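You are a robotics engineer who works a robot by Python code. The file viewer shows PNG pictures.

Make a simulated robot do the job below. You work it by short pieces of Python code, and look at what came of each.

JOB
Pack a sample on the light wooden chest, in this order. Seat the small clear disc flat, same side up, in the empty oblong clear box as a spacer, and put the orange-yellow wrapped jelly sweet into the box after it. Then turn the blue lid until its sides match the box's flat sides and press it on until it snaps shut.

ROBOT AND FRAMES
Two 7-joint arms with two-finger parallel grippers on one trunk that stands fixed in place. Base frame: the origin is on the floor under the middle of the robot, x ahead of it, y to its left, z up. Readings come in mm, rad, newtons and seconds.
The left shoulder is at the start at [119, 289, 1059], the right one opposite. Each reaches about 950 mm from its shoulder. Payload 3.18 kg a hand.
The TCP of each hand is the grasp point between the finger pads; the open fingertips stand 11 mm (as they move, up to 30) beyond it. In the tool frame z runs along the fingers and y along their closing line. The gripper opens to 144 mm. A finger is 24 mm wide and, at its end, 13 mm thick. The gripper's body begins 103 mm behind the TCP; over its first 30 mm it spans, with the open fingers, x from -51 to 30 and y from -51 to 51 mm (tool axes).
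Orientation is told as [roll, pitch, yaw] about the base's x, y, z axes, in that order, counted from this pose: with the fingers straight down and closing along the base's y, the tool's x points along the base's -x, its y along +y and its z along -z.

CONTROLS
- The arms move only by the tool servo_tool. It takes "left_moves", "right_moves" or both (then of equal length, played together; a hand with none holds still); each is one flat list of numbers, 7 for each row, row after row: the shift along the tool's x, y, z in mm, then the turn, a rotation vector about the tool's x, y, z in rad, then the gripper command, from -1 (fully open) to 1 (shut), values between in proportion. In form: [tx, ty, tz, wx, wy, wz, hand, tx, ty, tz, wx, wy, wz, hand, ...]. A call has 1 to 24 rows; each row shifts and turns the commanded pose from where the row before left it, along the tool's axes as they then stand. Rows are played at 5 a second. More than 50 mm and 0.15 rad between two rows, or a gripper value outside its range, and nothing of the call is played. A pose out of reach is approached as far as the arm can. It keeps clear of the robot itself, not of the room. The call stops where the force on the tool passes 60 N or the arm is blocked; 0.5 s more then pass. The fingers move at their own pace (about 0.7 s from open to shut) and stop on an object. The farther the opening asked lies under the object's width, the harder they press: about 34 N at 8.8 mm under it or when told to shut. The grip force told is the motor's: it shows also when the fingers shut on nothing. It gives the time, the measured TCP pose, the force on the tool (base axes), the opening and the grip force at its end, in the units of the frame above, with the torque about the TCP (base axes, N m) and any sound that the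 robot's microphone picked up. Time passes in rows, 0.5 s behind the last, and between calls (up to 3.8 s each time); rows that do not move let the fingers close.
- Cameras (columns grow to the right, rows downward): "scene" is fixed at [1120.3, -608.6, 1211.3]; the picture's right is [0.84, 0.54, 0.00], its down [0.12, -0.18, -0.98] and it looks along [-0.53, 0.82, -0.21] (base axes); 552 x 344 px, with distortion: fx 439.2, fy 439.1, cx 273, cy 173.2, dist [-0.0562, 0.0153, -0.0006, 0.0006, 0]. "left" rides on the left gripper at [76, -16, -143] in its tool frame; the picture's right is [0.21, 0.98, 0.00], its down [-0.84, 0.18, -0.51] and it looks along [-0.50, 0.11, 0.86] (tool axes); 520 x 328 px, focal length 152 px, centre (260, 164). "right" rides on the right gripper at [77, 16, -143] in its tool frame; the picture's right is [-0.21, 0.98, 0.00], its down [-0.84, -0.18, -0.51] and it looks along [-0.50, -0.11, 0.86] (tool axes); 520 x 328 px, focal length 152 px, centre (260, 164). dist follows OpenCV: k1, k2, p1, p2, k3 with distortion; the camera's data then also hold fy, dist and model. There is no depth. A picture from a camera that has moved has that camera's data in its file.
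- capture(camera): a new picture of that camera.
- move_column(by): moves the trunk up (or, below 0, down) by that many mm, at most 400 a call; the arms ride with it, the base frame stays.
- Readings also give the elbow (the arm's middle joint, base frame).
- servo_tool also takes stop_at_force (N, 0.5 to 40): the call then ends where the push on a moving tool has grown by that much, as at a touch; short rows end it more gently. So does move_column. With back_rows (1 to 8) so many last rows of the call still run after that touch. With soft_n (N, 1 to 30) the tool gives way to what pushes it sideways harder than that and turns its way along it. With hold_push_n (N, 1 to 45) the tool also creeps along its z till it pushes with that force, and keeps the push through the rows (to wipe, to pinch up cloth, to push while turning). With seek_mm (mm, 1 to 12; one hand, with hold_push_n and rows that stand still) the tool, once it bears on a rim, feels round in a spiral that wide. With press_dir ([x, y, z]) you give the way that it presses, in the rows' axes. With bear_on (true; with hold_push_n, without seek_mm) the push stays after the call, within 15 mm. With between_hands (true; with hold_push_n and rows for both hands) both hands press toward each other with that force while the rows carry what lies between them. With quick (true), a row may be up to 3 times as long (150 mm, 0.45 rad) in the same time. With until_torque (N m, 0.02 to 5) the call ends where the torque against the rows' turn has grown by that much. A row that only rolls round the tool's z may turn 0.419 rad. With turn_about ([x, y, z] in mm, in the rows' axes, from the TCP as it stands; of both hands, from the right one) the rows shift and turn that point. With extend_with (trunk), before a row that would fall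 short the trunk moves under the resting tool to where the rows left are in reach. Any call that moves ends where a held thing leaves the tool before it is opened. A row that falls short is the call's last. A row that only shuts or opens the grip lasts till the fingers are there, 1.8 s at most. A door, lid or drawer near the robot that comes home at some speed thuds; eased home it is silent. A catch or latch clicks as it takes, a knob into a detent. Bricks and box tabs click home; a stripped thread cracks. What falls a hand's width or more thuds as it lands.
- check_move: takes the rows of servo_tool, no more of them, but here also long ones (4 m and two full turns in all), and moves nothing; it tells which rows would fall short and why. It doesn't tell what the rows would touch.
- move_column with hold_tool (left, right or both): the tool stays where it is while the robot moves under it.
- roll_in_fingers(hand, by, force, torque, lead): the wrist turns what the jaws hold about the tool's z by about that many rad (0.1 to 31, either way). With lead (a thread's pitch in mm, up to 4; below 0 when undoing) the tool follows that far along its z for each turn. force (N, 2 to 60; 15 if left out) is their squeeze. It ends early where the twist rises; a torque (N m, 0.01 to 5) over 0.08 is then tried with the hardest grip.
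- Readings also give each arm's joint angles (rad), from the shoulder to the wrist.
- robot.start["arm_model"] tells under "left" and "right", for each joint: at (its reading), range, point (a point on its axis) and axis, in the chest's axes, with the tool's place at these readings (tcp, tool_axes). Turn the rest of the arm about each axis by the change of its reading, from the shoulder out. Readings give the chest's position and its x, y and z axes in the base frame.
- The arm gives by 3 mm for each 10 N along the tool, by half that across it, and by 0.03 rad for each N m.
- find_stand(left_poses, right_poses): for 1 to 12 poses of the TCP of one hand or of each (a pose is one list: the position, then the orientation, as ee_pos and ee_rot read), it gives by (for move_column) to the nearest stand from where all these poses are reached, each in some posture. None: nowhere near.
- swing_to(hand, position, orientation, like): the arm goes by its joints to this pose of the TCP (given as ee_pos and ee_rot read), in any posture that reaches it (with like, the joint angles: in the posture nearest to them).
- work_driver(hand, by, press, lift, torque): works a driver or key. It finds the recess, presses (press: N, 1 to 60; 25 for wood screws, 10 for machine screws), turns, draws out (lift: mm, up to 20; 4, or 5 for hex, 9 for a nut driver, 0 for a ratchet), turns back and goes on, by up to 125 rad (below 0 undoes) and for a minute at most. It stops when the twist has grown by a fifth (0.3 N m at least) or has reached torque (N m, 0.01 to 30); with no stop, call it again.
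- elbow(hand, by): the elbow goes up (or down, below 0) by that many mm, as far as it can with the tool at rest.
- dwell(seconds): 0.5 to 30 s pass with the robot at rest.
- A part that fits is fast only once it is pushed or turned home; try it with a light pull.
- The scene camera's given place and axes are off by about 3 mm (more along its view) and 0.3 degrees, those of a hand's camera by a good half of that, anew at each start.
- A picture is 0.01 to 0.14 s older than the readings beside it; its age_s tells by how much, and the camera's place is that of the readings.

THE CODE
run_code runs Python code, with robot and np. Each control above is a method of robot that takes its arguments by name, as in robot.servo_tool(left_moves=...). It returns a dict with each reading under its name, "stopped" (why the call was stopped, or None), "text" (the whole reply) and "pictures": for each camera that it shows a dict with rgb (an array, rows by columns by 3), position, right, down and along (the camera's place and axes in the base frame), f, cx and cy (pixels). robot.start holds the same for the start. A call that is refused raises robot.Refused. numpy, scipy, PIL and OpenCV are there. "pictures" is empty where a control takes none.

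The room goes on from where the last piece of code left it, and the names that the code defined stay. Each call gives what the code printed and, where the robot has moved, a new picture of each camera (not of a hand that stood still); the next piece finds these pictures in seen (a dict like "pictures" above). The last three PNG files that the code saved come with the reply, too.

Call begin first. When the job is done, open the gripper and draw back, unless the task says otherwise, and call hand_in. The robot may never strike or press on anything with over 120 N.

Request:
begin()

```text
The code runs in /workdir/runs/start0.
time_s: 0.0
left_ee_pos: [461.0, 509.5, 1051.2]
left_ee_rot: [0.0, -0.001, 0.0]
left_contact_force: [-0.7, 0.5, 0.0]
left_wrist_torque: [0.02, 0.0, 0.0]
left_finger_gap: 144.1
left_grasp_force: 0.1
left_joint angles: [0.435, 2.218, 0.098, 1.845, 2.861, -1.909, 0.892]
left_elbow: [132.5, 576.8, 1282.5]
right_ee_pos: [414.0, 62.8, 1091.5]
right_ee_rot: [0.001, 0.0, -0.002]
right_contact_force: [-0.2, -0.4, 0.3]
right_wrist_torque: [0.01, 0.0, 0.01]
right_finger_gap: 143.4
right_grasp_force: 0.0
right_joint angles: [2.539, 0.03, -1.417, 1.573, -1.662, 2.117, -2.231]
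right_elbow: [412.6, -267.7, 1278.5]
trunk travel left (down, up): [-144.0, 225.0]
chest position: [100.1, -0.4, 1064.7]
chest axes: [[0.9426, -0.0004, -0.334], [0.0004, 1.0, 0.0], [0.334, -0.0001, 0.9426]]
at 0 s; pictures: scene, right, left
```

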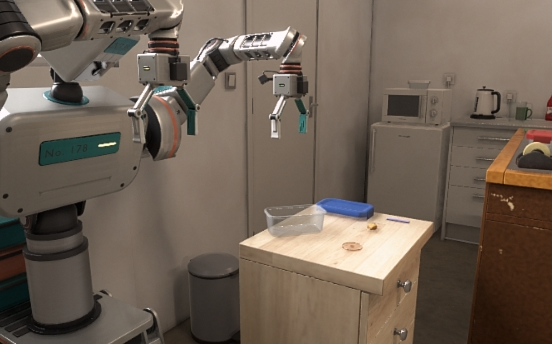

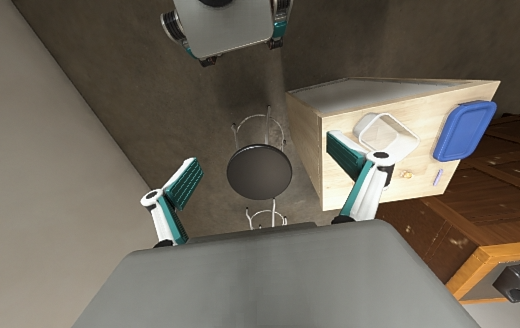

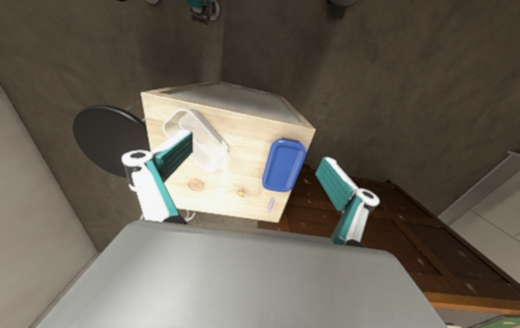

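```python
from PIL import Image
import cv2
s=robot.start
print(s.keys())
for k,p in s['pictures'].items():
    print(k,{a:b for a,b in p.items() if a!='rgb'})
def save(p,name,box=None,sc=3):
    im=Image.fromarray(p['rgb'] if isinstance(p,dict) else p)
    if box: im=im.crop(box)
    im=im.resize((int(im.width*sc),int(im.height*sc)),Image.BICUBIC); im.save(name)
P=s['pictures']
save(P['scene'],'a.png',(230,180,450,300),5)
save(P['left'],'b.png',(130,70,330,240),5)
save(P['right'],'c.png',(310,70,510,240),5)
print(s['arm_model'])
```

```text
dict_keys(['stopped', 'text', 'time_s', 'left_ee_pos', 'left_ee_rot', 'left_contact_force', 'left_wrist_torque', 'left_finger_gap', 'left_grasp_force', 'left_joint angles', 'left_elbow', 'right_ee_pos', 'right_ee_rot', 'right_contact_force', 'right_wrist_torque', 'right_finger_gap', 'right_grasp_force', 'right_joint angles', 'right_elbow', 'trunk travel left (down, up)', 'chest position', 'chest axes', 'pictures', 'arm_model'])
scene {'position': array([1120.3, -608.6, 1211.3]), 'right': array([0.8408, 0.5413, 0.    ]), 'down': array([ 0.1153, -0.1791, -0.9771]), 'along': array([-0.5289,  0.8215, -0.213 ]), 'f': 439.2, 'cx': 273.0, 'cy': 173.2, 'fy': 439.1, 'dist': array([-0.0562,  0.0153, -0.0006,  0.0006,  0.    ]), 'model': 'radial', 'age_s': 0.118}
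right {'position': array([ 337.9,   77. , 1233.9]), 'right': array([2.097e-01, 9.778e-01, 5.000e-04]), 'down': array([ 0.8432, -0.1812,  0.5062]), 'along': array([ 0.4951, -0.1057, -0.8624]), 'f': 152.4, 'cx': 260.0, 'cy': 164.0, 'age_s': 0.04}
left {'position': array([ 384.6,  492.5, 1195.5]), 'right': array([-0.2091,  0.9779, -0.    ]), 'down': array([0.8427, 0.1802, 0.5073]), 'along': array([ 0.4961,  0.1061, -0.8618]), 'f': 152.4, 'cx': 260.0, 'cy': 164.0, 'age_s': 0.042}
{'left': {'at': [0.43371, 2.21884, 0.09721, 1.84534, 2.8599, -1.90991, 0.89169], 'range': [[-1.15192, 2.96706], [-0.40143, 2.56563], [-2.56563, 2.56563], [0.03491, 2.51327], [-2.86234, 2.86234], [-2.86234, 2.86234], [-3.00197, 3.00197]], 'point': [[20.0, 215.6, 0.0], [20.0, 288.6, 0.0], [-7.7, 375.6, 59.8], [-45.1, 576.9, 214.7], [52.1, 571.1, 269.9], [259.3, 508.9, 343.4], [277.8, 508.9, 291.6]], 'axis': [[0.0, -1.0, 0.0], [0.9074, 0.0, 0.4203], [0.2537, -0.7972, -0.5478], [0.4215, 0.6008, -0.6792], [-0.9068, 0.2725, -0.3217], [-0.8022, -0.5444, 0.2453], [-0.3351, -0.0004, 0.9422]], 'slides': [False, False, False, False, False, False, False], 'tcp': [343.4, 509.0, 106.9], 'tool_axes': [[-0.9422, -0.0004, -0.3351], [-0.0005, 1.0, 0.0002], [0.3351, 0.0004, -0.9422]]}, 'right': {'at': [2.5391, 0.02985, -1.41791, 1.57167, -1.6619, 2.11743, -2.23018], 'range': [[-1.15192, 2.96706], [-0.40143, 2.56563], [-2.56563, 2.56563], [0.03491, 2.51327], [-2.86234, 2.86234], [-2.86234, 2.86234], [-3.00197, 3.00197]], 'point': [[20.0, -215.6, 0.0], [20.0, -288.6, 0.0], [81.9, -291.8, 89.9], [222.8, -268.5, 303.2], [228.7, -163.2, 340.8], [203.8, 62.5, 365.9], [222.1, 62.5, 314.0]], 'axis': [[0.0, -1.0, 0.0], [0.824, 0.0, -0.5666], [0.5664, -0.0298, 0.8236], [-0.8169, -0.1521, 0.5563], [-0.1093, 0.9879, 0.1097], [-0.4786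, 0.531, -0.6992], [0.3329, 0.0003, -0.943]], 'slides': [False, False, False, False, False, False, False], 'tcp': [287.3, 62.6, 129.2], 'tool_axes': [[-0.943, 0.0006, -0.3329], [0.0004, 1.0, 0.0004], [0.3329, 0.0003, -0.943]]}}
at 0 s; pictures: a.png, b.png, c.png
```

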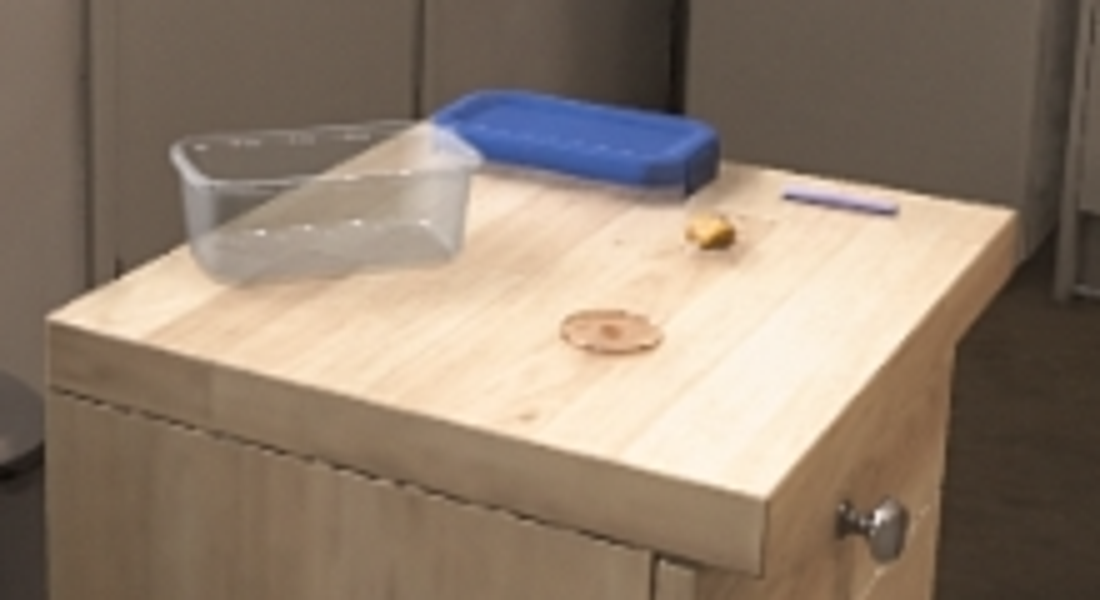

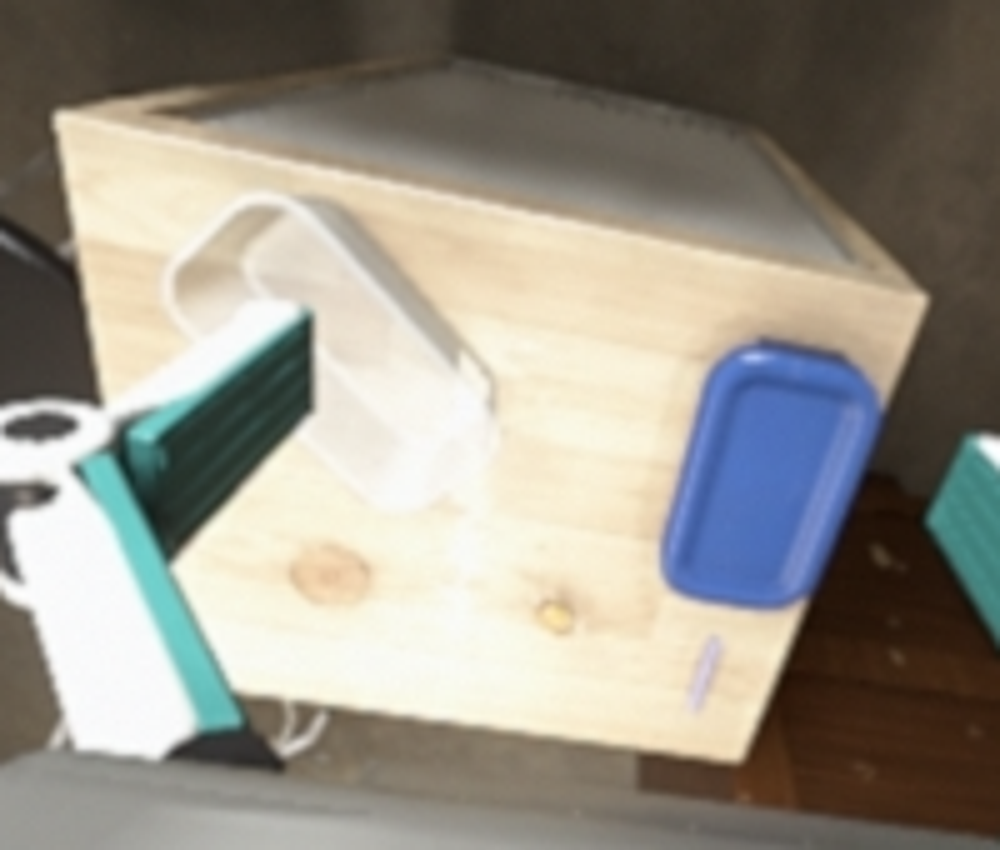

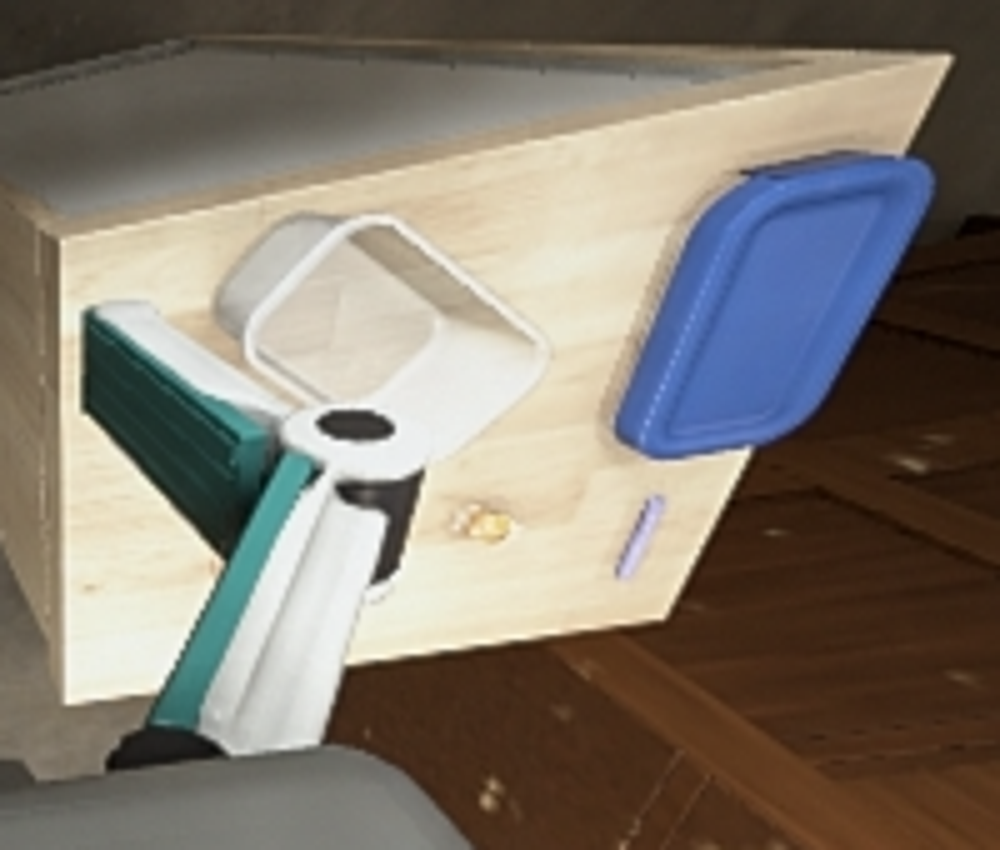

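```python
from scipy.spatial.transform import Rotation as Rot
def ray(p,u,v):
    x=(u-p['cx'])/p['f']; y=(v-p['cy'])/p.get('fy',p['f'])
    if 'dist' in p:
        K=np.array([[p['f'],0,p['cx']],[0,p['fy'],p['cy']],[0,0,1]])
        x,y=cv2.undistortPoints(np.array([[[u,v]]],float),K,np.array(p['dist']))[0,0]
    d=p['right']*x+p['down']*y+p['along']
    return np.array(p['position'],float),d/np.linalg.norm(d)
def proj(p,X):
    X=np.atleast_2d(X)-p['position']
    c=np.stack([X@p['right'],X@p['down'],X@p['along']],1)
    x=c[:,0]/c[:,2]; y=c[:,1]/c[:,2]
    if 'dist' in p:
        k1,k2,p1,p2,k3=p['dist']; r2=x*x+y*y; f=1+k1*r2+k2*r2**2+k3*r2**3
        x,y=x*f+2*p1*x*y+p2*(r2+2*x*x), y*f+p1*(r2+2*y*y)+2*p2*x*y
    return np.stack([x*p['f']+p['cx'],y*p.get('fy',p['f'])+p['cy']],1)
def onz(p,u,v,z):
    o,d=ray(p,u,v); return o+d*(z-o[2])/d[2]
def tri(obs):
    A=np.zeros((3,3));b=np.zeros(3);R=[]
    for p,u,v in obs:
        o,d=ray(p,u,v);M=np.eye(3)-np.outer(d,d);A+=M;b+=M@o;R.append((M,o))
    X=np.linalg.solve(A,b)
    return X.round(1),[round(float(np.linalg.norm(M@(X-o))),1) for M,o in R]
def px(box,sc,x,y): return (box[0]+x/sc-0.5,box[1]+y/sc-0.5)
P0=P
S=lambda x,y:(P0['scene'],*px((230,180),5,x,y))
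L=lambda x,y:(P0['left'],*px((130,70),5,x,y))
R_=lambda x,y:(P0['right'],*px((310,70),5,x,y))
print('corner near right',tri([S(48,316),L(55,110),R_(62,238)]))
print('corner far right',tri([S(768,498),R_(65,703)]))
print('corner far left',tri([S(1017,209),L(742,762),R_(667,620)]))
print('corner near left',tri([L(929,294),R_(952,54)]))
print('sweet',tri([S(712,231),L(556,615),R_(488,525)]))
print('disc',tri([S(611,331),L(330,573)]))
print('stick',tri([S(840,200),L(707,673),R_(641,536)]))
print('lid',tri([S(575,125),L(770,475),R_(785,305)]))
```

```text
corner near right (array([477. , 226.4, 800.7]), [2.8, 0.8, 2.8])
corner far right (array([855.1, 226.6, 797.8]), [2.3, 2.3])
corner far left (array([854.7, 664.3, 800.6]), [2.4, 1.8, 0.8])
corner near left (array([475.3, 661.7, 799.1]), [0.7, 0.7])
sweet (array([726.8, 501.3, 811.1]), [3.2, 1.2, 2.1])
disc (array([730. , 353.4, 804. ]), [2.4, 2.4])
stick (array([764.3, 613.6, 804.1]), [3.0, 1.6, 1.5])
lid (array([592. , 609.5, 822.4]), [7.8, 6.3, 2.7])
at 0 s; pictures: none, as the robot has not moved
```

```python
R0=np.diag([-1.,1,-1])
def Rof(rpy): return Rot.from_euler('xyz',rpy).as_matrix()@R0
def rpyof(R): return Rot.from_matrix(R@R0).as_euler('xyz')
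last=dict(robot.start)
grip={'left':-1.0,'right':-1.0}
def upd(r):
    global last
    last.update({k:v for k,v in r.items()})
    return r
def pose(h): return np.array(last[h+'_ee_pos'],float),Rof(last[h+'_ee_rot'])
def gcmd(gap): return float(np.clip(1-2*gap/144.,-1,1))
def rows_to(p0,Ra,p1,Rb,g,step=40,astep=0.13,n=None):
    rv=Rot.from_matrix(Ra.T@Rb).as_rotvec()
    if n is None: n=int(max(1,np.ceil(np.linalg.norm(p1-p0)/step),np.ceil(np.linalg.norm(rv)/astep)))
    rows=[];R=Ra.copy();d=(p1-p0)/n;dR=Rot.from_rotvec(rv/n).as_matrix()
    for i in range(n):
        rows.append(list(R.T@d)+list(rv/n)+[g]);R=R@dR
    return rows
def brief(r,h):
    print(h,'pos',r[h+'_ee_pos'],'rot',r[h+'_ee_rot'],'F',r[h+'_contact_force'],'T',r[h+'_wrist_torque'],'gap',r[h+'_finger_gap'],'gf',r[h+'_grasp_force'],'stop',r['stopped'], [ (k,r[k]) for k in r if 'sound' in k])
def play(h,rows,**kw):
    r=None
    for i in range(0,len(rows),24):
        r=upd(robot.servo_tool(**{h+'_moves':[float(x) for row in rows[i:i+24] for x in row]},**kw))
        if r['stopped']: break
    return r
def go(h,p=None,rpy=None,g=None,step=40,astep=0.13,n=None,quiet=False,R=None,**kw):
    p0,Ra=pose(h)
    if g is not None: grip[h]=g
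    p1=p0 if p is None else np.array(p,float)
    Rb=R if R is not None else (Ra if rpy is None else Rof(rpy))
    r=play(h,rows_to(p0,Ra,p1,Rb,grip[h],step,astep,n),**kw)
    if not quiet: brief(r,h)
    return r
def chk(h,p,rpy):
    p0,Ra=pose(h)
    rows=rows_to(p0,Ra,np.array(p,float),Rof(rpy),grip[h],step=60,astep=0.2)
    r=robot.check_move(**{h+'_moves':[float(x) for row in rows for x in row]})
    print(r['text'])
def cap(c):
    r=robot.capture(camera=c); return r['pictures'][c]
chk('left',[660,430,950],[0,0,0])
r=go('left',[660,430,950],[0,0,0])
print(r['text'])
```

```text
every row is in reach
left pos [662.5, 429.0, 951.1] rot [0.001, 0.002, 0.001] F [-0.3, -0.4, -1.0] T [0.03, -0.02, 0.0] gap 144.1 gf 0.0 stop None []
time_s: 1.9
left_ee_pos: [662.5, 429.0, 951.1]
left_ee_rot: [0.001, 0.002, 0.001]
left_contact_force: [-0.3, -0.4, -1.0]
left_wrist_torque: [0.03, -0.02, 0.0]
left_finger_gap: 144.1
left_grasp_force: 0.0
left_joint angles: [-0.532, 2.356, 0.826, 1.381, 2.63, -1.782, 0.942]
left_elbow: [343.6, 531.2, 1219.5]
right_ee_pos: [413.7, 62.7, 1091.9]
right_ee_rot: [0.001, -0.001, -0.002]
right_contact_force: [-0.3, -0.3, -0.3]
right_wrist_torque: [0.03, 0.01, 0.01]
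right_finger_gap: 143.8
right_grasp_force: 0.1
right_joint angles: [2.539, 0.03, -1.417, 1.573, -1.662, 2.117, -2.229]
right_elbow: [412.6, -267.7, 1278.5]
left joints allow a turn about the tool's z of: [4.363, -2.269]
trunk travel left (down, up): [-144.0, 225.0]
chest position: [99.8, -0.5, 1064.9]
chest axes: [[0.9429, 0.0, -0.333], [0.0001, 1.0, 0.0001], [0.333, -0.0001, 0.9429]]
at 2 s; pictures: scene, left
```

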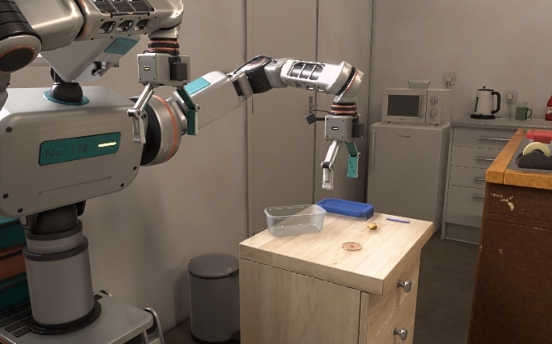

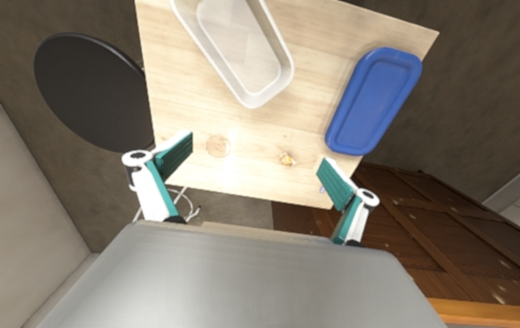

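```python
def ortho(p,c,half,z,name=None,res=900,grid=10,gamma=1.0,ret=False):
    # picture: right = -y (as seen from the robot), up = +x
    xs=np.linspace(c[0]+half,c[0]-half,res); ys=np.linspace(c[1]+half,c[1]-half,res)
    Y,X=np.meshgrid(ys,xs)
    uv=proj(p,np.stack([X.ravel(),Y.ravel(),np.full(X.size,z)],1)).astype(np.float32)
    im=cv2.remap(p['rgb'],uv[:,0].reshape(res,res),uv[:,1].reshape(res,res),cv2.INTER_CUBIC)
    if gamma!=1: im=(255*(im/255.)**gamma).astype(np.uint8)
    im=np.ascontiguousarray(im)
    if grid:
        for x in np.arange(np.ceil((c[0]-half)/grid)*grid,c[0]+half,grid):
            r=int(round((c[0]+half-x)/(2*half)*(res-1))); cv2.line(im,(0,r),(12,r),(255,0,0),1); cv2.putText(im,'%d'%x,(14,r+4),0,0.4,(255,0,0),1)
            for y in np.arange(np.ceil((c[1]-half)/grid)*grid,c[1]+half,grid):
                q=int(round((c[1]+half-y)/(2*half)*(res-1))); cv2.circle(im,(q,r),1,(255,0,0),-1)
        for y in np.arange(np.ceil((c[1]-half)/grid)*grid,c[1]+half,grid):
            q=int(round((c[1]+half-y)/(2*half)*(res-1))); cv2.line(im,(q,0),(q,12),(255,0,0),1); cv2.putText(im,'%d'%y,(q-12,24),0,0.4,(255,0,0),1)
    if name: Image.fromarray(im).save(name)
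    if ret: return im
P1=dict(seen)
ortho(P1['left'],(665,445),230,800,'a.png',grid=40,gamma=1.8,res=1000)
save(P1['left'],'b.png',(160,0,440,220),4)
```

```text
at 2 s; pictures: a.png, b.png
```

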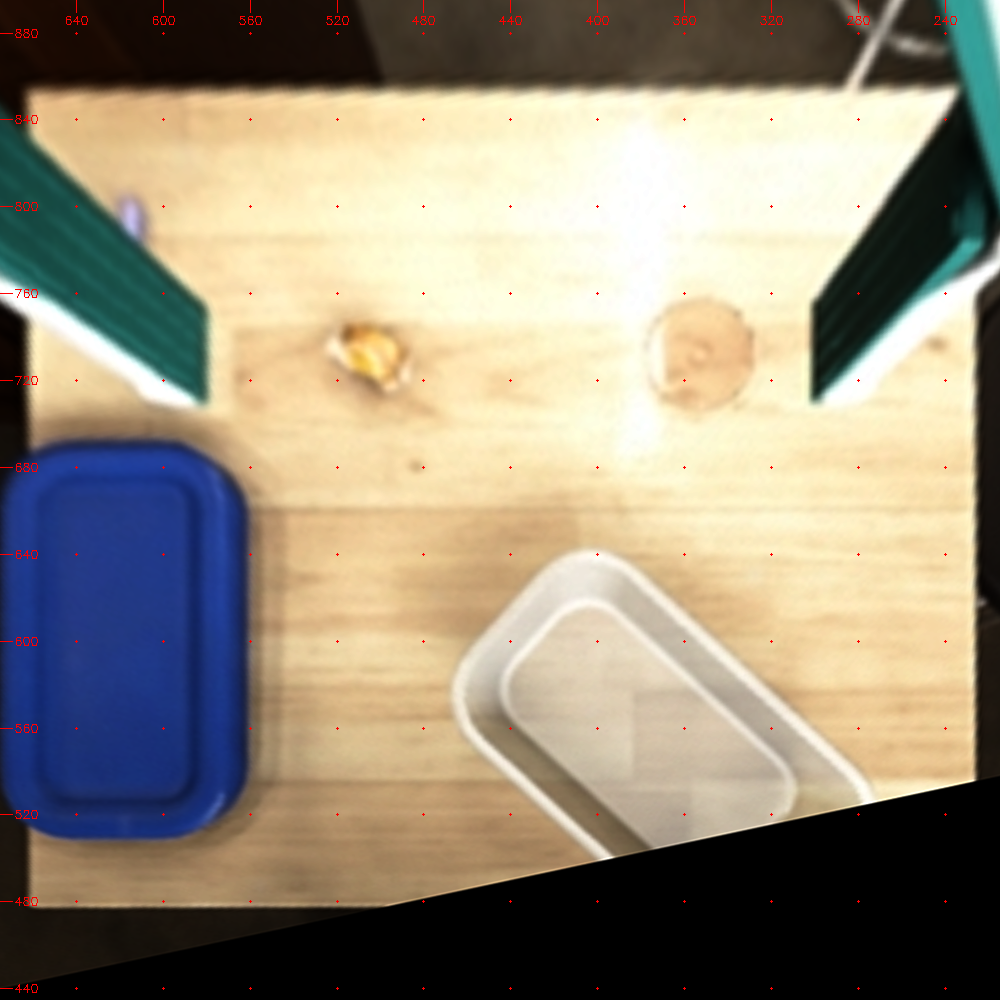

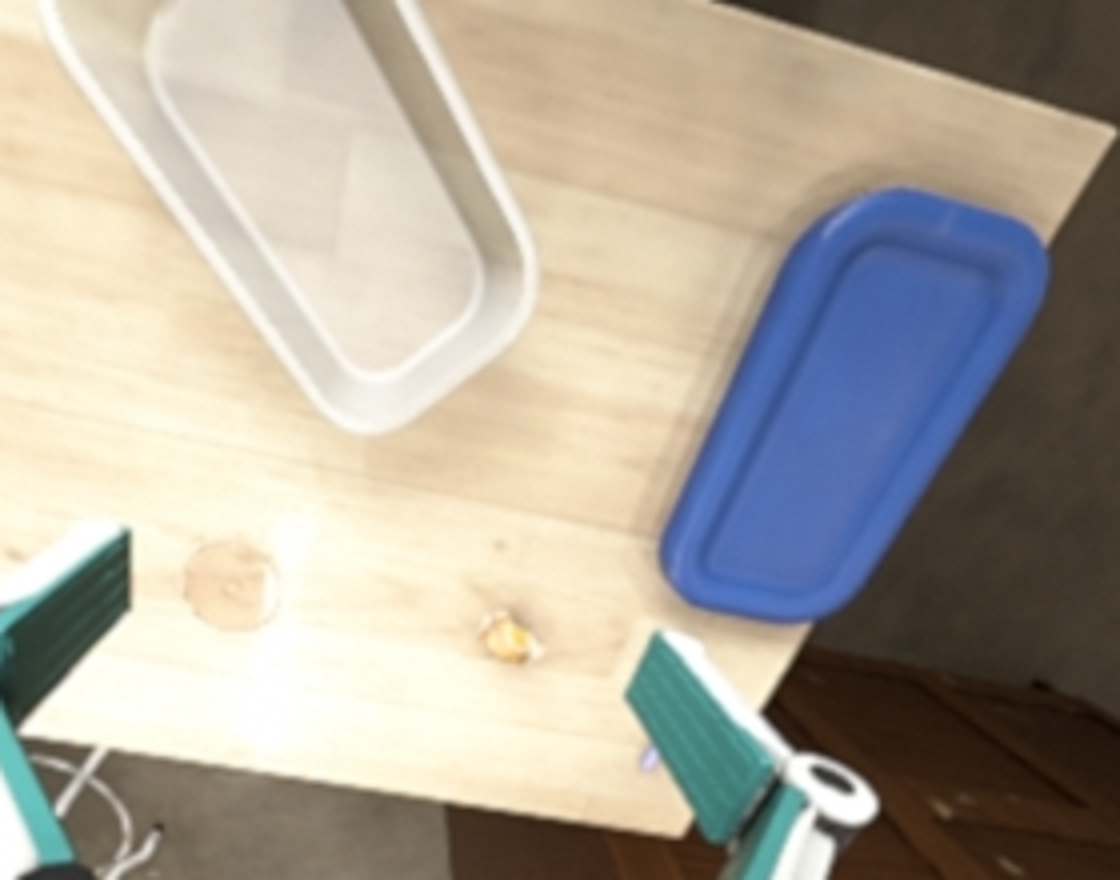

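```python
V={}
go('left',[560,385,940],[0,0,0]); V['box1']=cap('left')
go('left',[560,600,930],[0,0,0]); V['lid1']=cap('left')
go('left',[560,490,930],[0,0,0]); V['mid1']=cap('left')
save(V['box1'],'a.png',(130,0,390,200),4)
save(V['lid1'],'b.png',(130,0,390,200),4)
save(V['mid1'],'c.png',(80,0,440,200),3)
```

```text
left pos [559.9, 382.1, 941.3] rot [0.002, -0.006, 0.002] F [-0.4, 0.7, 0.0] T [0.0, 0.02, -0.01] gap 144.1 gf 0.1 stop None []
left pos [556.6, 600.4, 926.5] rot [0.001, 0.002, -0.002] F [0.0, 0.5, -0.1] T [0.01, 0.01, 0.02] gap 144.1 gf 0.1 stop None []
left pos [561.2, 491.8, 933.3] rot [-0.001, 0.002, -0.002] F [0.2, -0.3, -0.4] T [-0.02, -0.04, -0.01] gap 144.1 gf 0.1 stop None []
at 7 s; pictures: scene, left, a.png, b.png, c.png
```

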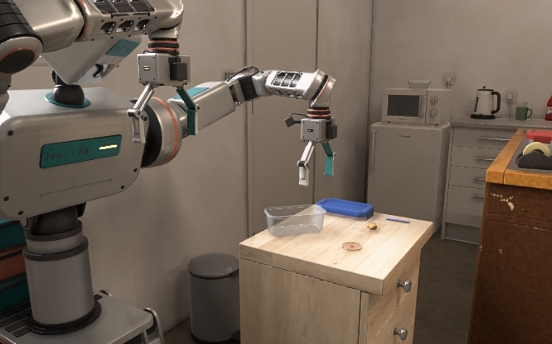

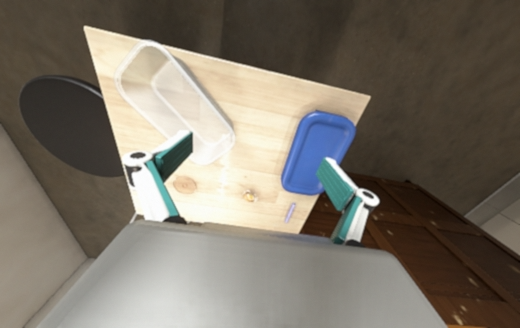

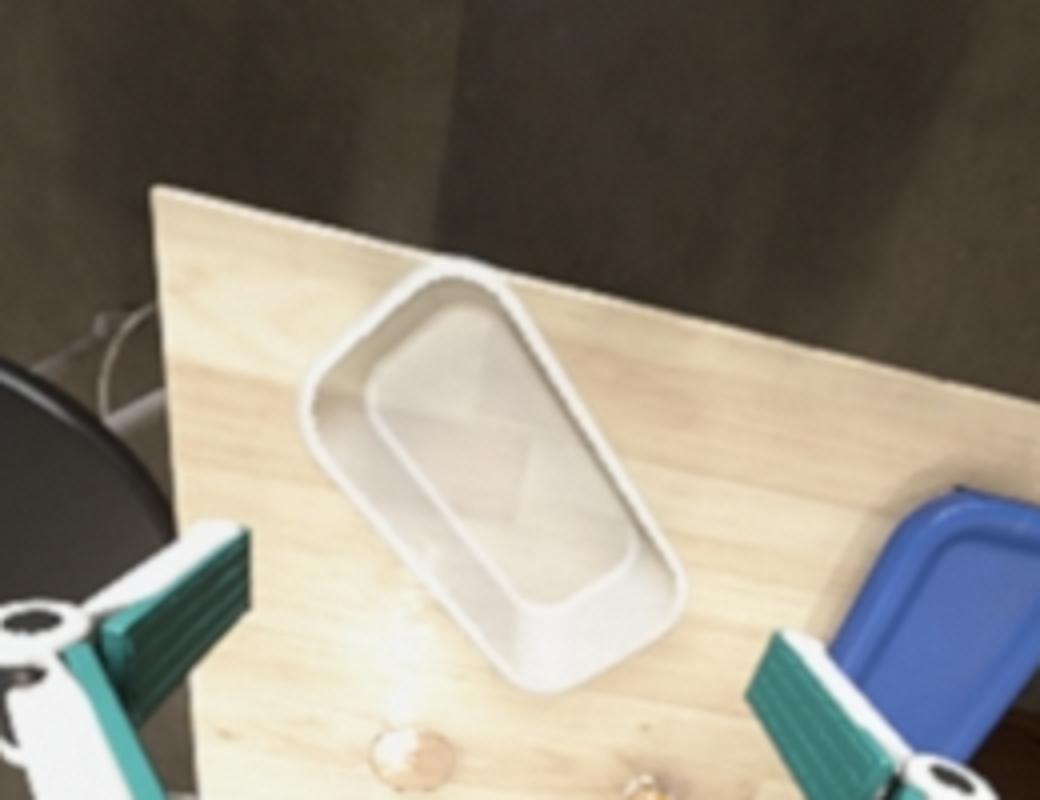

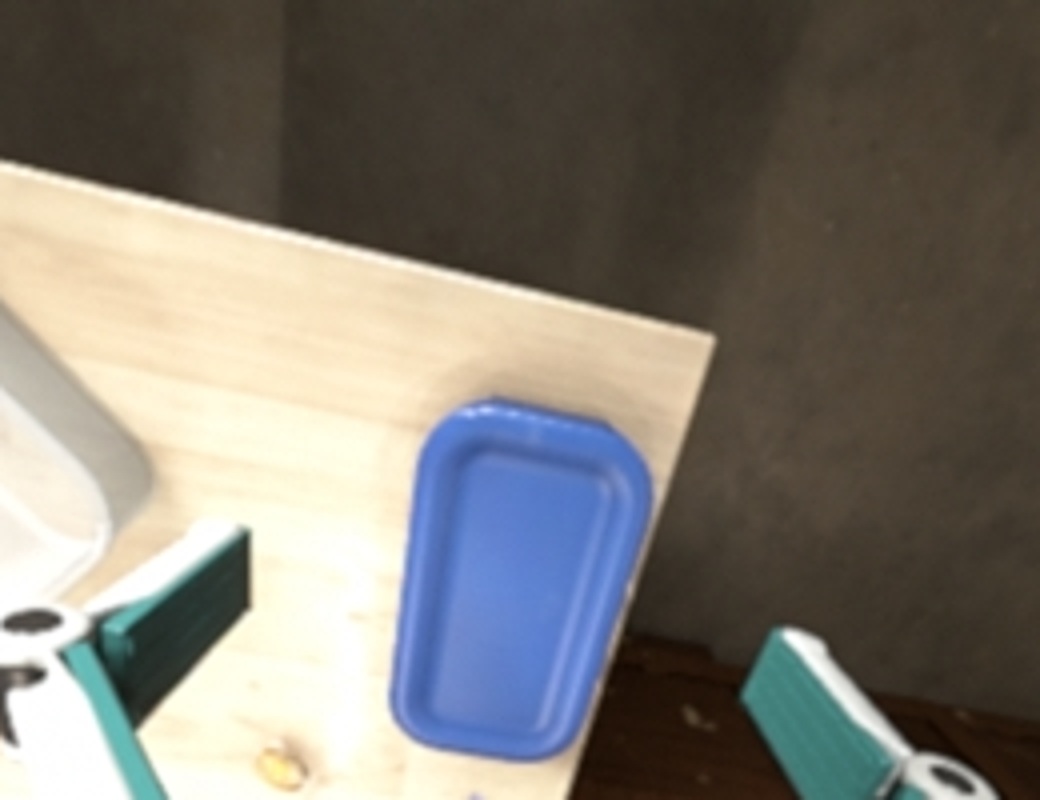

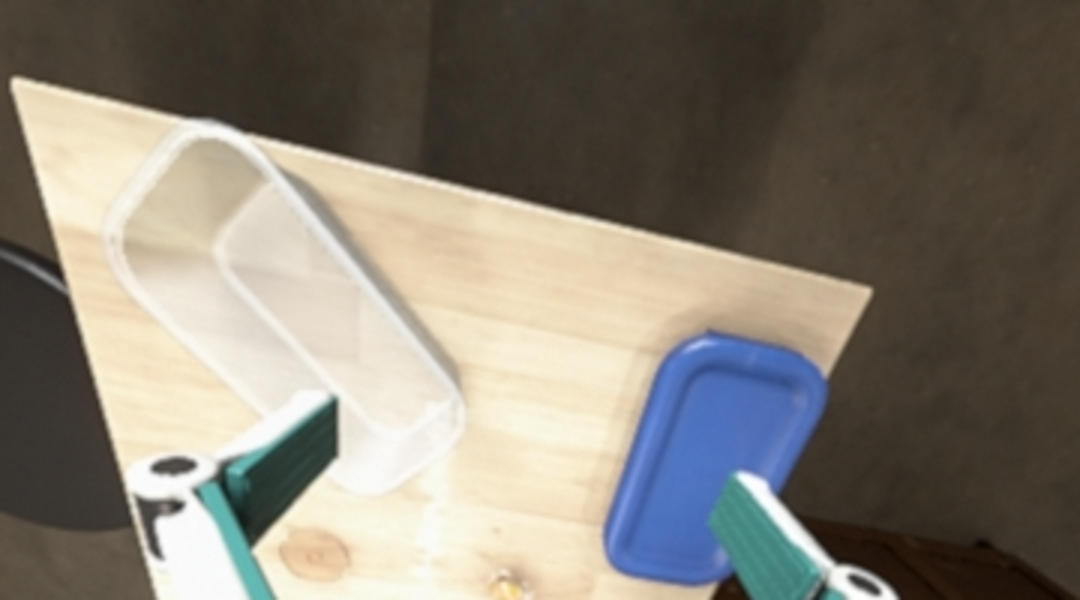

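```python
def tile(ims,name,cols=2):
    while len(ims)%cols: ims.append(np.zeros_like(ims[0]))
    Image.fromarray(np.vstack([np.hstack(ims[i:i+cols]) for i in range(0,len(ims),cols)])).save(name)
views=[V['box1'],V['mid1'],P1['left'],P0['right']]
tile([ortho(p,(555,375),110,858,res=600,grid=20,gamma=2,ret=True) for p in views],'a.png')
views=[V['lid1'],V['mid1'],P1['left'],P0['right']]
tile([ortho(p,(600,600),110,822,res=600,grid=20,gamma=1,ret=True) for p in views],'b.png')
```

```text
at 7 s; pictures: a.png, b.png
```

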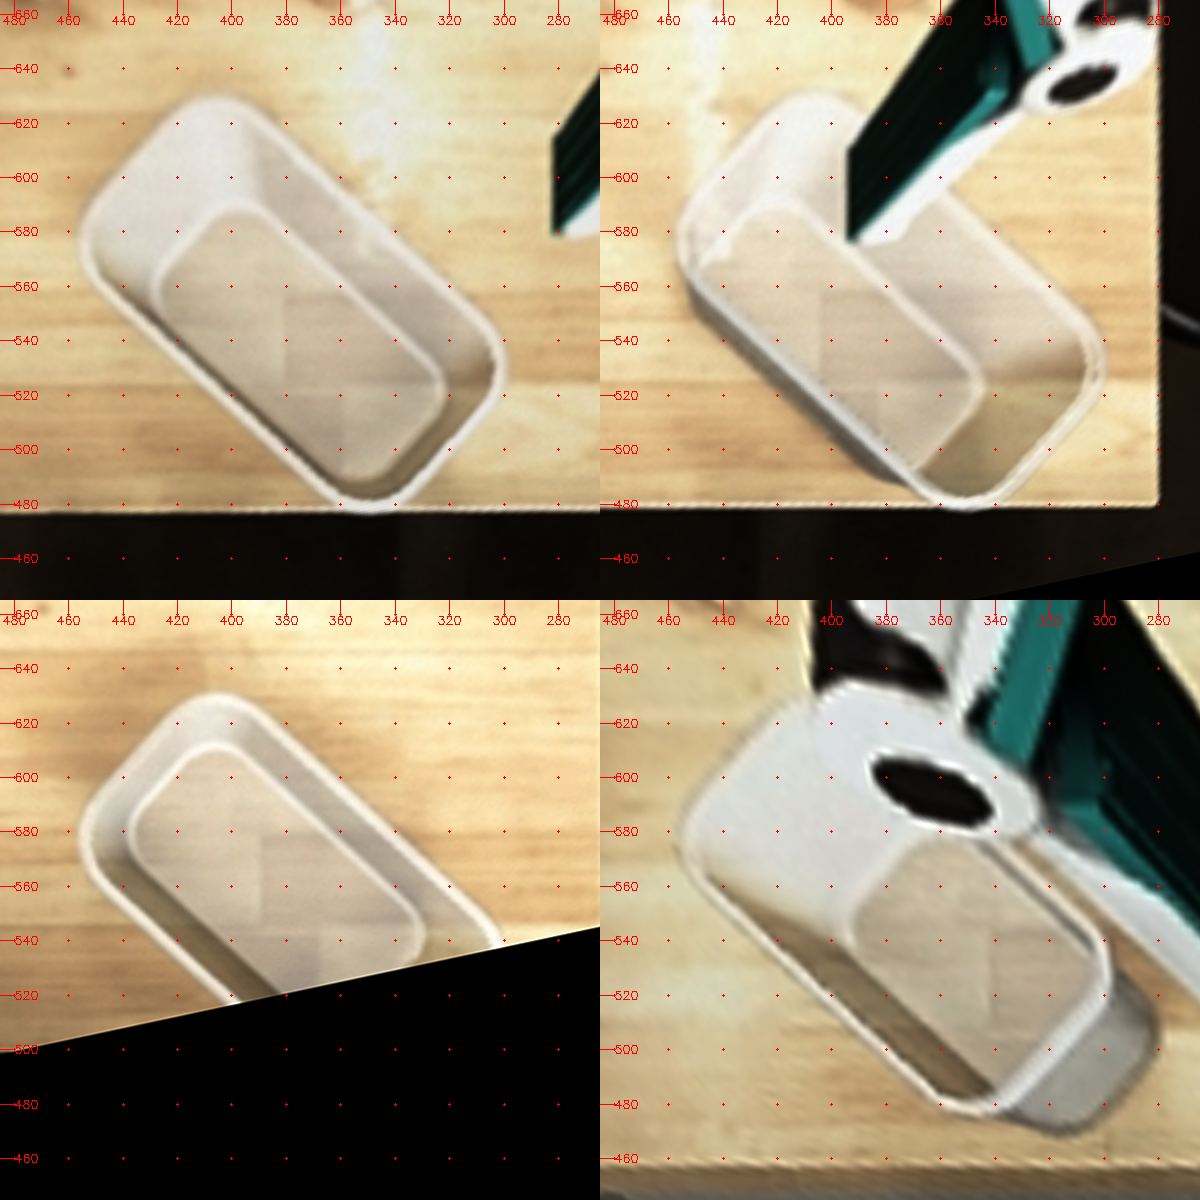

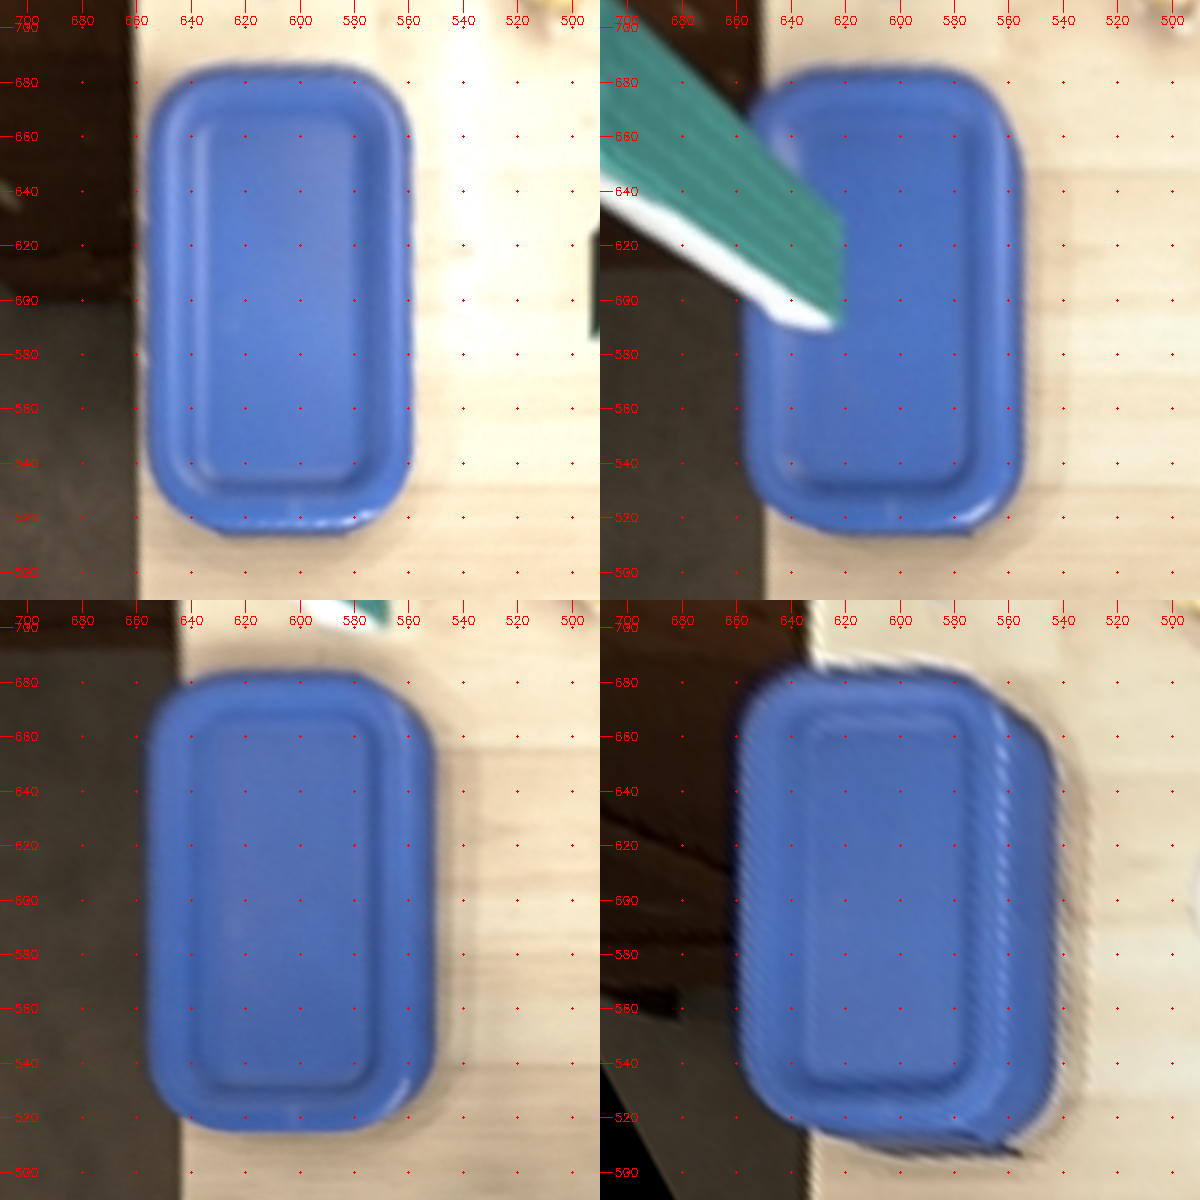

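```python
def go2(h,p=None,rpy=None,g=None,R=None,tol=0.6,**kw):
    # move, then correct what is left
    p0,Ra=pose(h)
    p1=p0 if p is None else np.array(p,float)
    Rb=R if R is not None else (Ra if rpy is None else Rof(rpy))
    r=go(h,p1,R=Rb,g=g,quiet=True,**kw)
    if r['stopped']: brief(r,h); return r
    for i in range(3):
        r=upd(robot.dwell(seconds=0.5))
        q,Rq=pose(h)
        if np.linalg.norm(q-p1)<tol and Rot.from_matrix(Rq.T@Rb).magnitude()<0.004: break
        if i<2: r=go(h,p1,R=Rb,quiet=True)
    brief(r,h); return r
go('left',[730,353,940],[0,0,0],g=gcmd(70))
print(robot.dwell(seconds=0.5)['left_ee_pos'])
go2('left',[731,353,870],[0,0,0])
V['disc1']=cap('left')
save(V['disc1'],'a.png',(170,60,350,230),5)
ortho(V['disc1'],(731,353),50,803,'b.png',grid=10,gamma=2.5,res=700)
```

```text
left pos [730.9, 356.4, 942.3] rot [-0.002, -0.002, 0.0] F [-0.3, -0.3, -0.2] T [0.02, 0.02, 0.01] gap 69.9 gf 0.0 stop None []
[730.9, 356.5, 941.8]
left pos [730.2, 351.6, 868.5] rot [0.001, 0.003, 0.0] F [-0.1, 0.4, 0.1] T [-0.04, -0.01, 0.0] gap 69.9 gf 0.1 stop None []
at 15 s; pictures: scene, left, a.png, b.png
```

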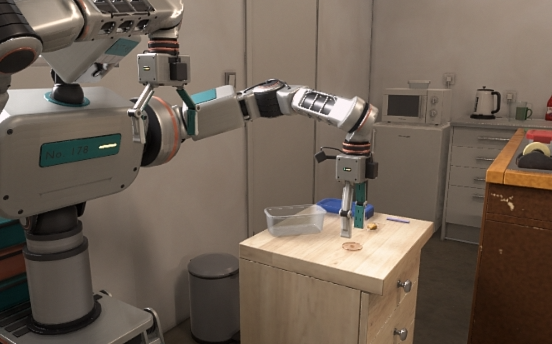

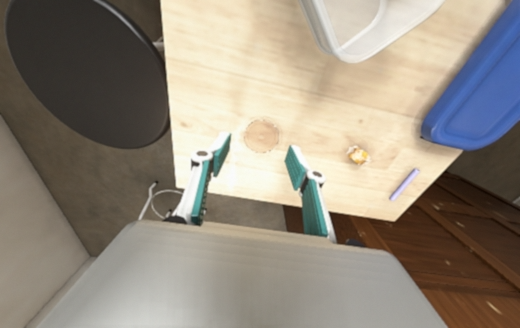

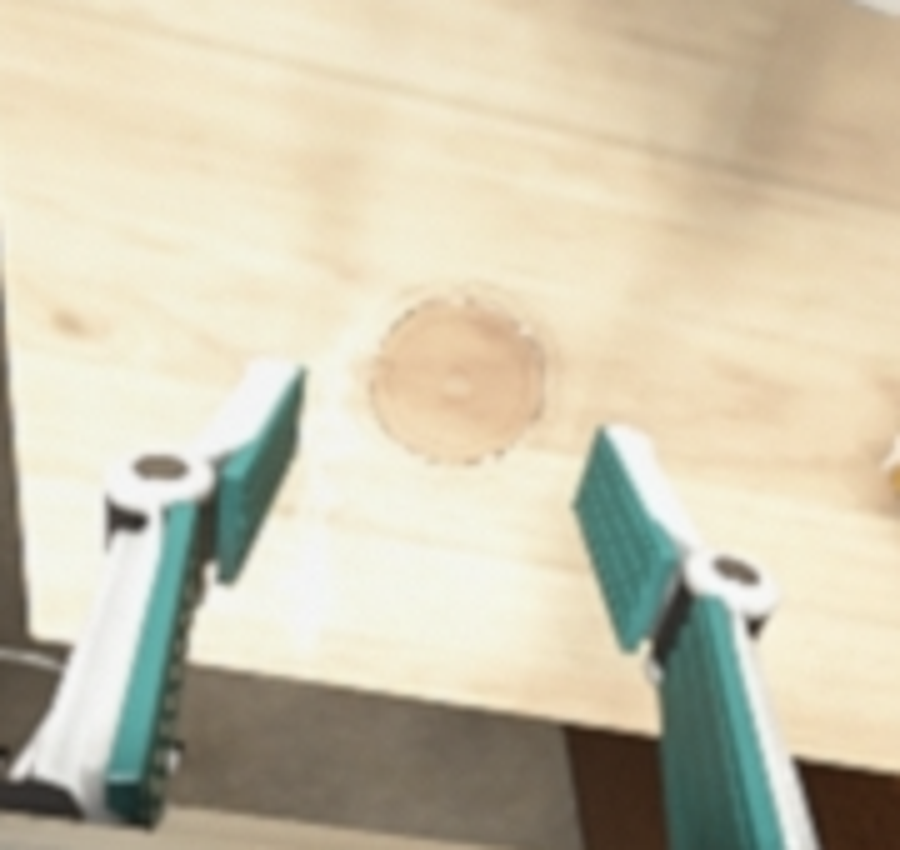

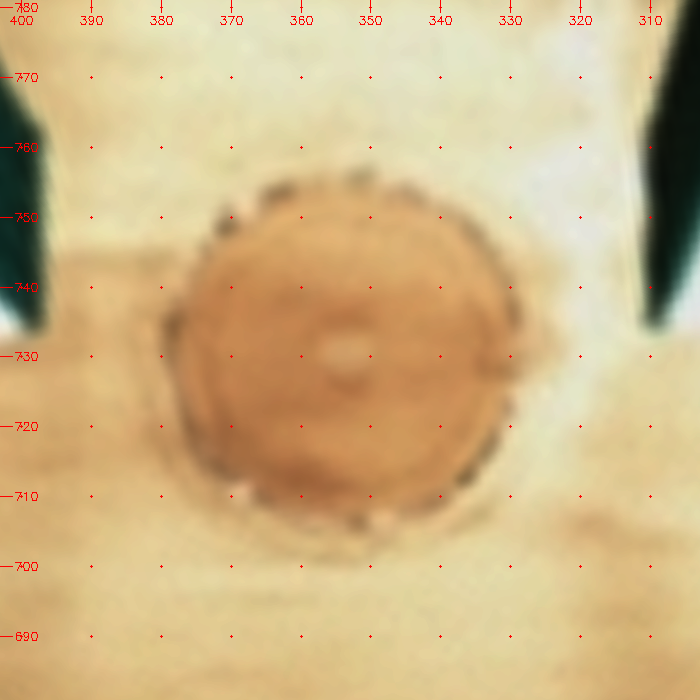

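```python
g=grip['left']
def step(h,d,n=1,**kw):
    p0,Ra=pose(h)
    r=play(h,[list(Ra.T@np.array(d,float)/n)+[0,0,0,grip[h]]]*n,**kw); brief(r,h); return r
for d in ([0,0,0],[0,0,0],[0,1,0],[0,1,0],[0,1,0],[0,-1,0],[0,-1,0],[0,0,1],[0,0,1],[0,0,-1],[0,0,-1],[1,0,0],[1,0,0],[-1,0,0],[-1,0,0]):
    print(d,end=' '); step('left',d)
```

```text
[0, 0, 0] left pos [730.2, 351.5, 868.6] rot [0.001, 0.003, 0.0] F [0.4, 0.5, 0.4] T [0.0, 0.0, 0.0] gap 69.9 gf 0.0 stop None []
[0, 0, 0] left pos [730.2, 351.5, 868.6] rot [0.001, 0.003, 0.0] F [0.2, -0.3, -0.1] T [-0.03, 0.02, 0.02] gap 69.9 gf 0.2 stop None []
[0, 1, 0] left pos [729.7, 352.2, 868.6] rot [0.001, 0.003, 0.0] F [0.8, -0.3, -0.6] T [0.0, 0.02, -0.01] gap 69.9 gf 0.1 stop None []
[0, 1, 0] left pos [729.7, 352.2, 868.6] rot [0.001, 0.003, 0.0] F [0.5, 0.6, -0.2] T [0.05, 0.0, -0.04] gap 69.9 gf 0.0 stop None []
[0, 1, 0] left pos [731.8, 353.2, 868.6] rot [0.001, 0.003, 0.0] F [-0.3, 0.0, 0.3] T [-0.01, 0.03, -0.01] gap 69.9 gf 0.0 stop None []
[0, -1, 0] left pos [730.9, 352.5, 869.1] rot [0.001, 0.003, 0.0] F [-0.7, -0.5, 0.5] T [0.0, -0.02, 0.0] gap 69.9 gf 0.0 stop None []
[0, -1, 0] left pos [731.3, 351.1, 870.6] rot [0.001, 0.003, 0.0] F [-1.2, -0.4, 0.7] T [0.01, 0.02, -0.01] gap 69.9 gf 0.1 stop None []
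[0, 0, 1] left pos [730.9, 350.0, 868.6] rot [0.001, 0.003, 0.0] F [0.6, 0.0, -0.1] T [-0.01, 0.02, -0.05] gap 69.9 gf 0.0 stop None []
[0, 0, 1] left pos [730.3, 351.7, 871.0] rot [0.001, 0.003, 0.0] F [0.7, -1.3, 0.0] T [0.0, -0.01, 0.02] gap 69.9 gf 0.1 stop None []
[0, 0, -1] left pos [730.4, 350.4, 869.7] rot [0.001, 0.003, 0.0] F [-0.7, -0.6, 0.4] T [0.04, 0.01, 0.0] gap 69.9 gf 0.0 stop None []
[0, 0, -1] left pos [731.6, 350.9, 869.5] rot [0.001, 0.003, 0.0] F [-0.4, -0.2, -0.3] T [0.01, -0.01, -0.02] gap 69.9 gf 0.0 stop None []
[1, 0, 0] left pos [730.7, 352.3, 869.5] rot [0.001, 0.003, 0.0] F [0.1, -0.3, 0.4] T [-0.02, 0.03, -0.01] gap 69.9 gf 0.0 stop None []
[1, 0, 0] left pos [731.1, 352.0, 868.9] rot [0.001, 0.003, 0.0] F [-0.1, -0.1, 0.5] T [-0.03, 0.01, 0.03] gap 69.9 gf 0.0 stop None []
[-1, 0, 0] left pos [731.4, 352.1, 868.8] rot [0.001, 0.003, 0.0] F [0.5, 0.2, -0.5] T [0.02, 0.0, 0.01] gap 69.9 gf 0.1 stop None []
[-1, 0, 0] left pos [730.4, 352.7, 869.5] rot [0.001, 0.003, 0.0] F [0.5, -0.7, -0.1] T [0.02, -0.04, -0.01] gap 69.9 gf 0.1 stop None []
at 22 s; pictures: scene
```

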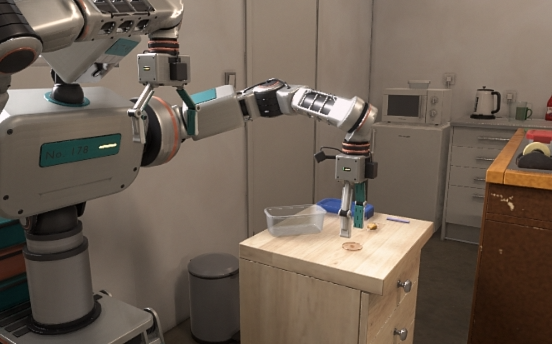

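```python
est={'left':[np.array([730.8,351.4,869.2]),Rof([0.001,0.002,0.0])],'right':list(pose('right'))}
def mv(h,p=None,rpy=None,g=None,R=None,d=None,step=40,astep=0.13,n=None,quiet=False,tail=0,fuse=0.3,**kw):
    p0,Ra=est[h]
    if g is not None: grip[h]=g
    p1=p0.copy() if p is None else np.array(p,float)
    if d is not None: p1=p1+np.array(d,float)
    Rb=R if R is not None else (Ra if rpy is None else Rof(rpy))
    rows=rows_to(p0,Ra,p1,Rb,grip[h],step,astep,n)+[[0]*6+[grip[h]]]*tail
    r=play(h,rows,**kw)
    q,Rq=pose(h)
    if r['stopped'] or np.linalg.norm(q-p1)>8 or 'hold_push_n' in kw or 'soft_n' in kw: est[h]=[q,Rq]
    else:
        if np.linalg.norm(p1-p0)<0.01 and np.allclose(Ra,Rb): fuse=0
        dv=Rot.from_matrix(Rb.T@Rq).as_rotvec()
        est[h]=[p1+fuse*(q-p1),Rb@Rot.from_rotvec(fuse*dv).as_matrix()]
    if not quiet: brief(r,h)
    return r
mv('left',[785,430,860],[0,0,0],g=gcmd(50),tail=2)
mv('left',[785,430,838],tail=1)
r=mv('left',[785,430,810],step=1.5,stop_at_force=3); print(r['text'])
r=upd(robot.dwell(seconds=1)); brief(r,'left')
```

```text
left pos [778.3, 422.4, 860.1] rot [-0.007, -0.005, 0.001] F [-0.6, 0.4, 0.6] T [-0.01, 0.02, 0.0] gap 49.9 gf 0.2 stop None []
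left pos [781.3, 431.5, 839.3] rot [-0.001, -0.014, 0.0] F [-0.1, 1.1, 0.7] T [0.01, 0.0, 0.0] gap 49.9 gf 0.2 stop None []
left pos [781.4, 431.3, 840.5] rot [-0.003, -0.014, 0.0] F [0.1, 0.8, 0.6] T [-0.01, -0.01, -0.01] gap 49.9 gf 0.1 stop None []
time_s: 25.8
left_ee_pos: [781.4, 431.3, 840.5]
left_ee_rot: [-0.003, -0.014, 0.0]
left_contact_force: [0.1, 0.8, 0.6]
left_wrist_torque: [-0.01, -0.01, -0.01]
left_finger_gap: 49.9
left_grasp_force: 0.1
left_joint angles: [-1.162, 2.557, 1.593, 0.773, 2.215, -1.981, 0.84]
left_elbow: [442.4, 464.9, 1066.4]
left hand out of reach, approached as far as the arm can: row 1 (row 1: joint 1, 2 at its end (1 is at the shoulder); short by 3.0 mm and 0.0 rad)
right_ee_pos: [413.0, 62.0, 1090.7]
right_ee_rot: [0.001, 0.0, -0.002]
right_contact_force: [-0.4, -0.5, 0.1]
right_wrist_torque: [0.02, 0.01, 0.0]
right_finger_gap: 143.9
right_grasp_force: 0.1
right_joint angles: [2.566, 0.028, -1.405, 1.567, -1.667, 2.135, -2.234]
right_elbow: [413.0, -267.5, 1274.5]
left joints allow a turn about the tool's z of: [3.84, -2.094]
trunk travel left (down, up): [-140.0, 230.0]
chest position: [105.0, -0.8, 1059.4]
chest axes: [[0.9357, 0.0, -0.3527], [0.0, 1.0, 0.0], [0.3527, 0.0, 0.9357]]
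left pos [781.3, 431.2, 840.7] rot [-0.003, -0.014, 0.0] F [-0.1, 0.2, 0.2] T [0.03, -0.01, 0.01] gap 49.9 gf 0.1 stop None []
at 27 s; pictures: scene, left
```

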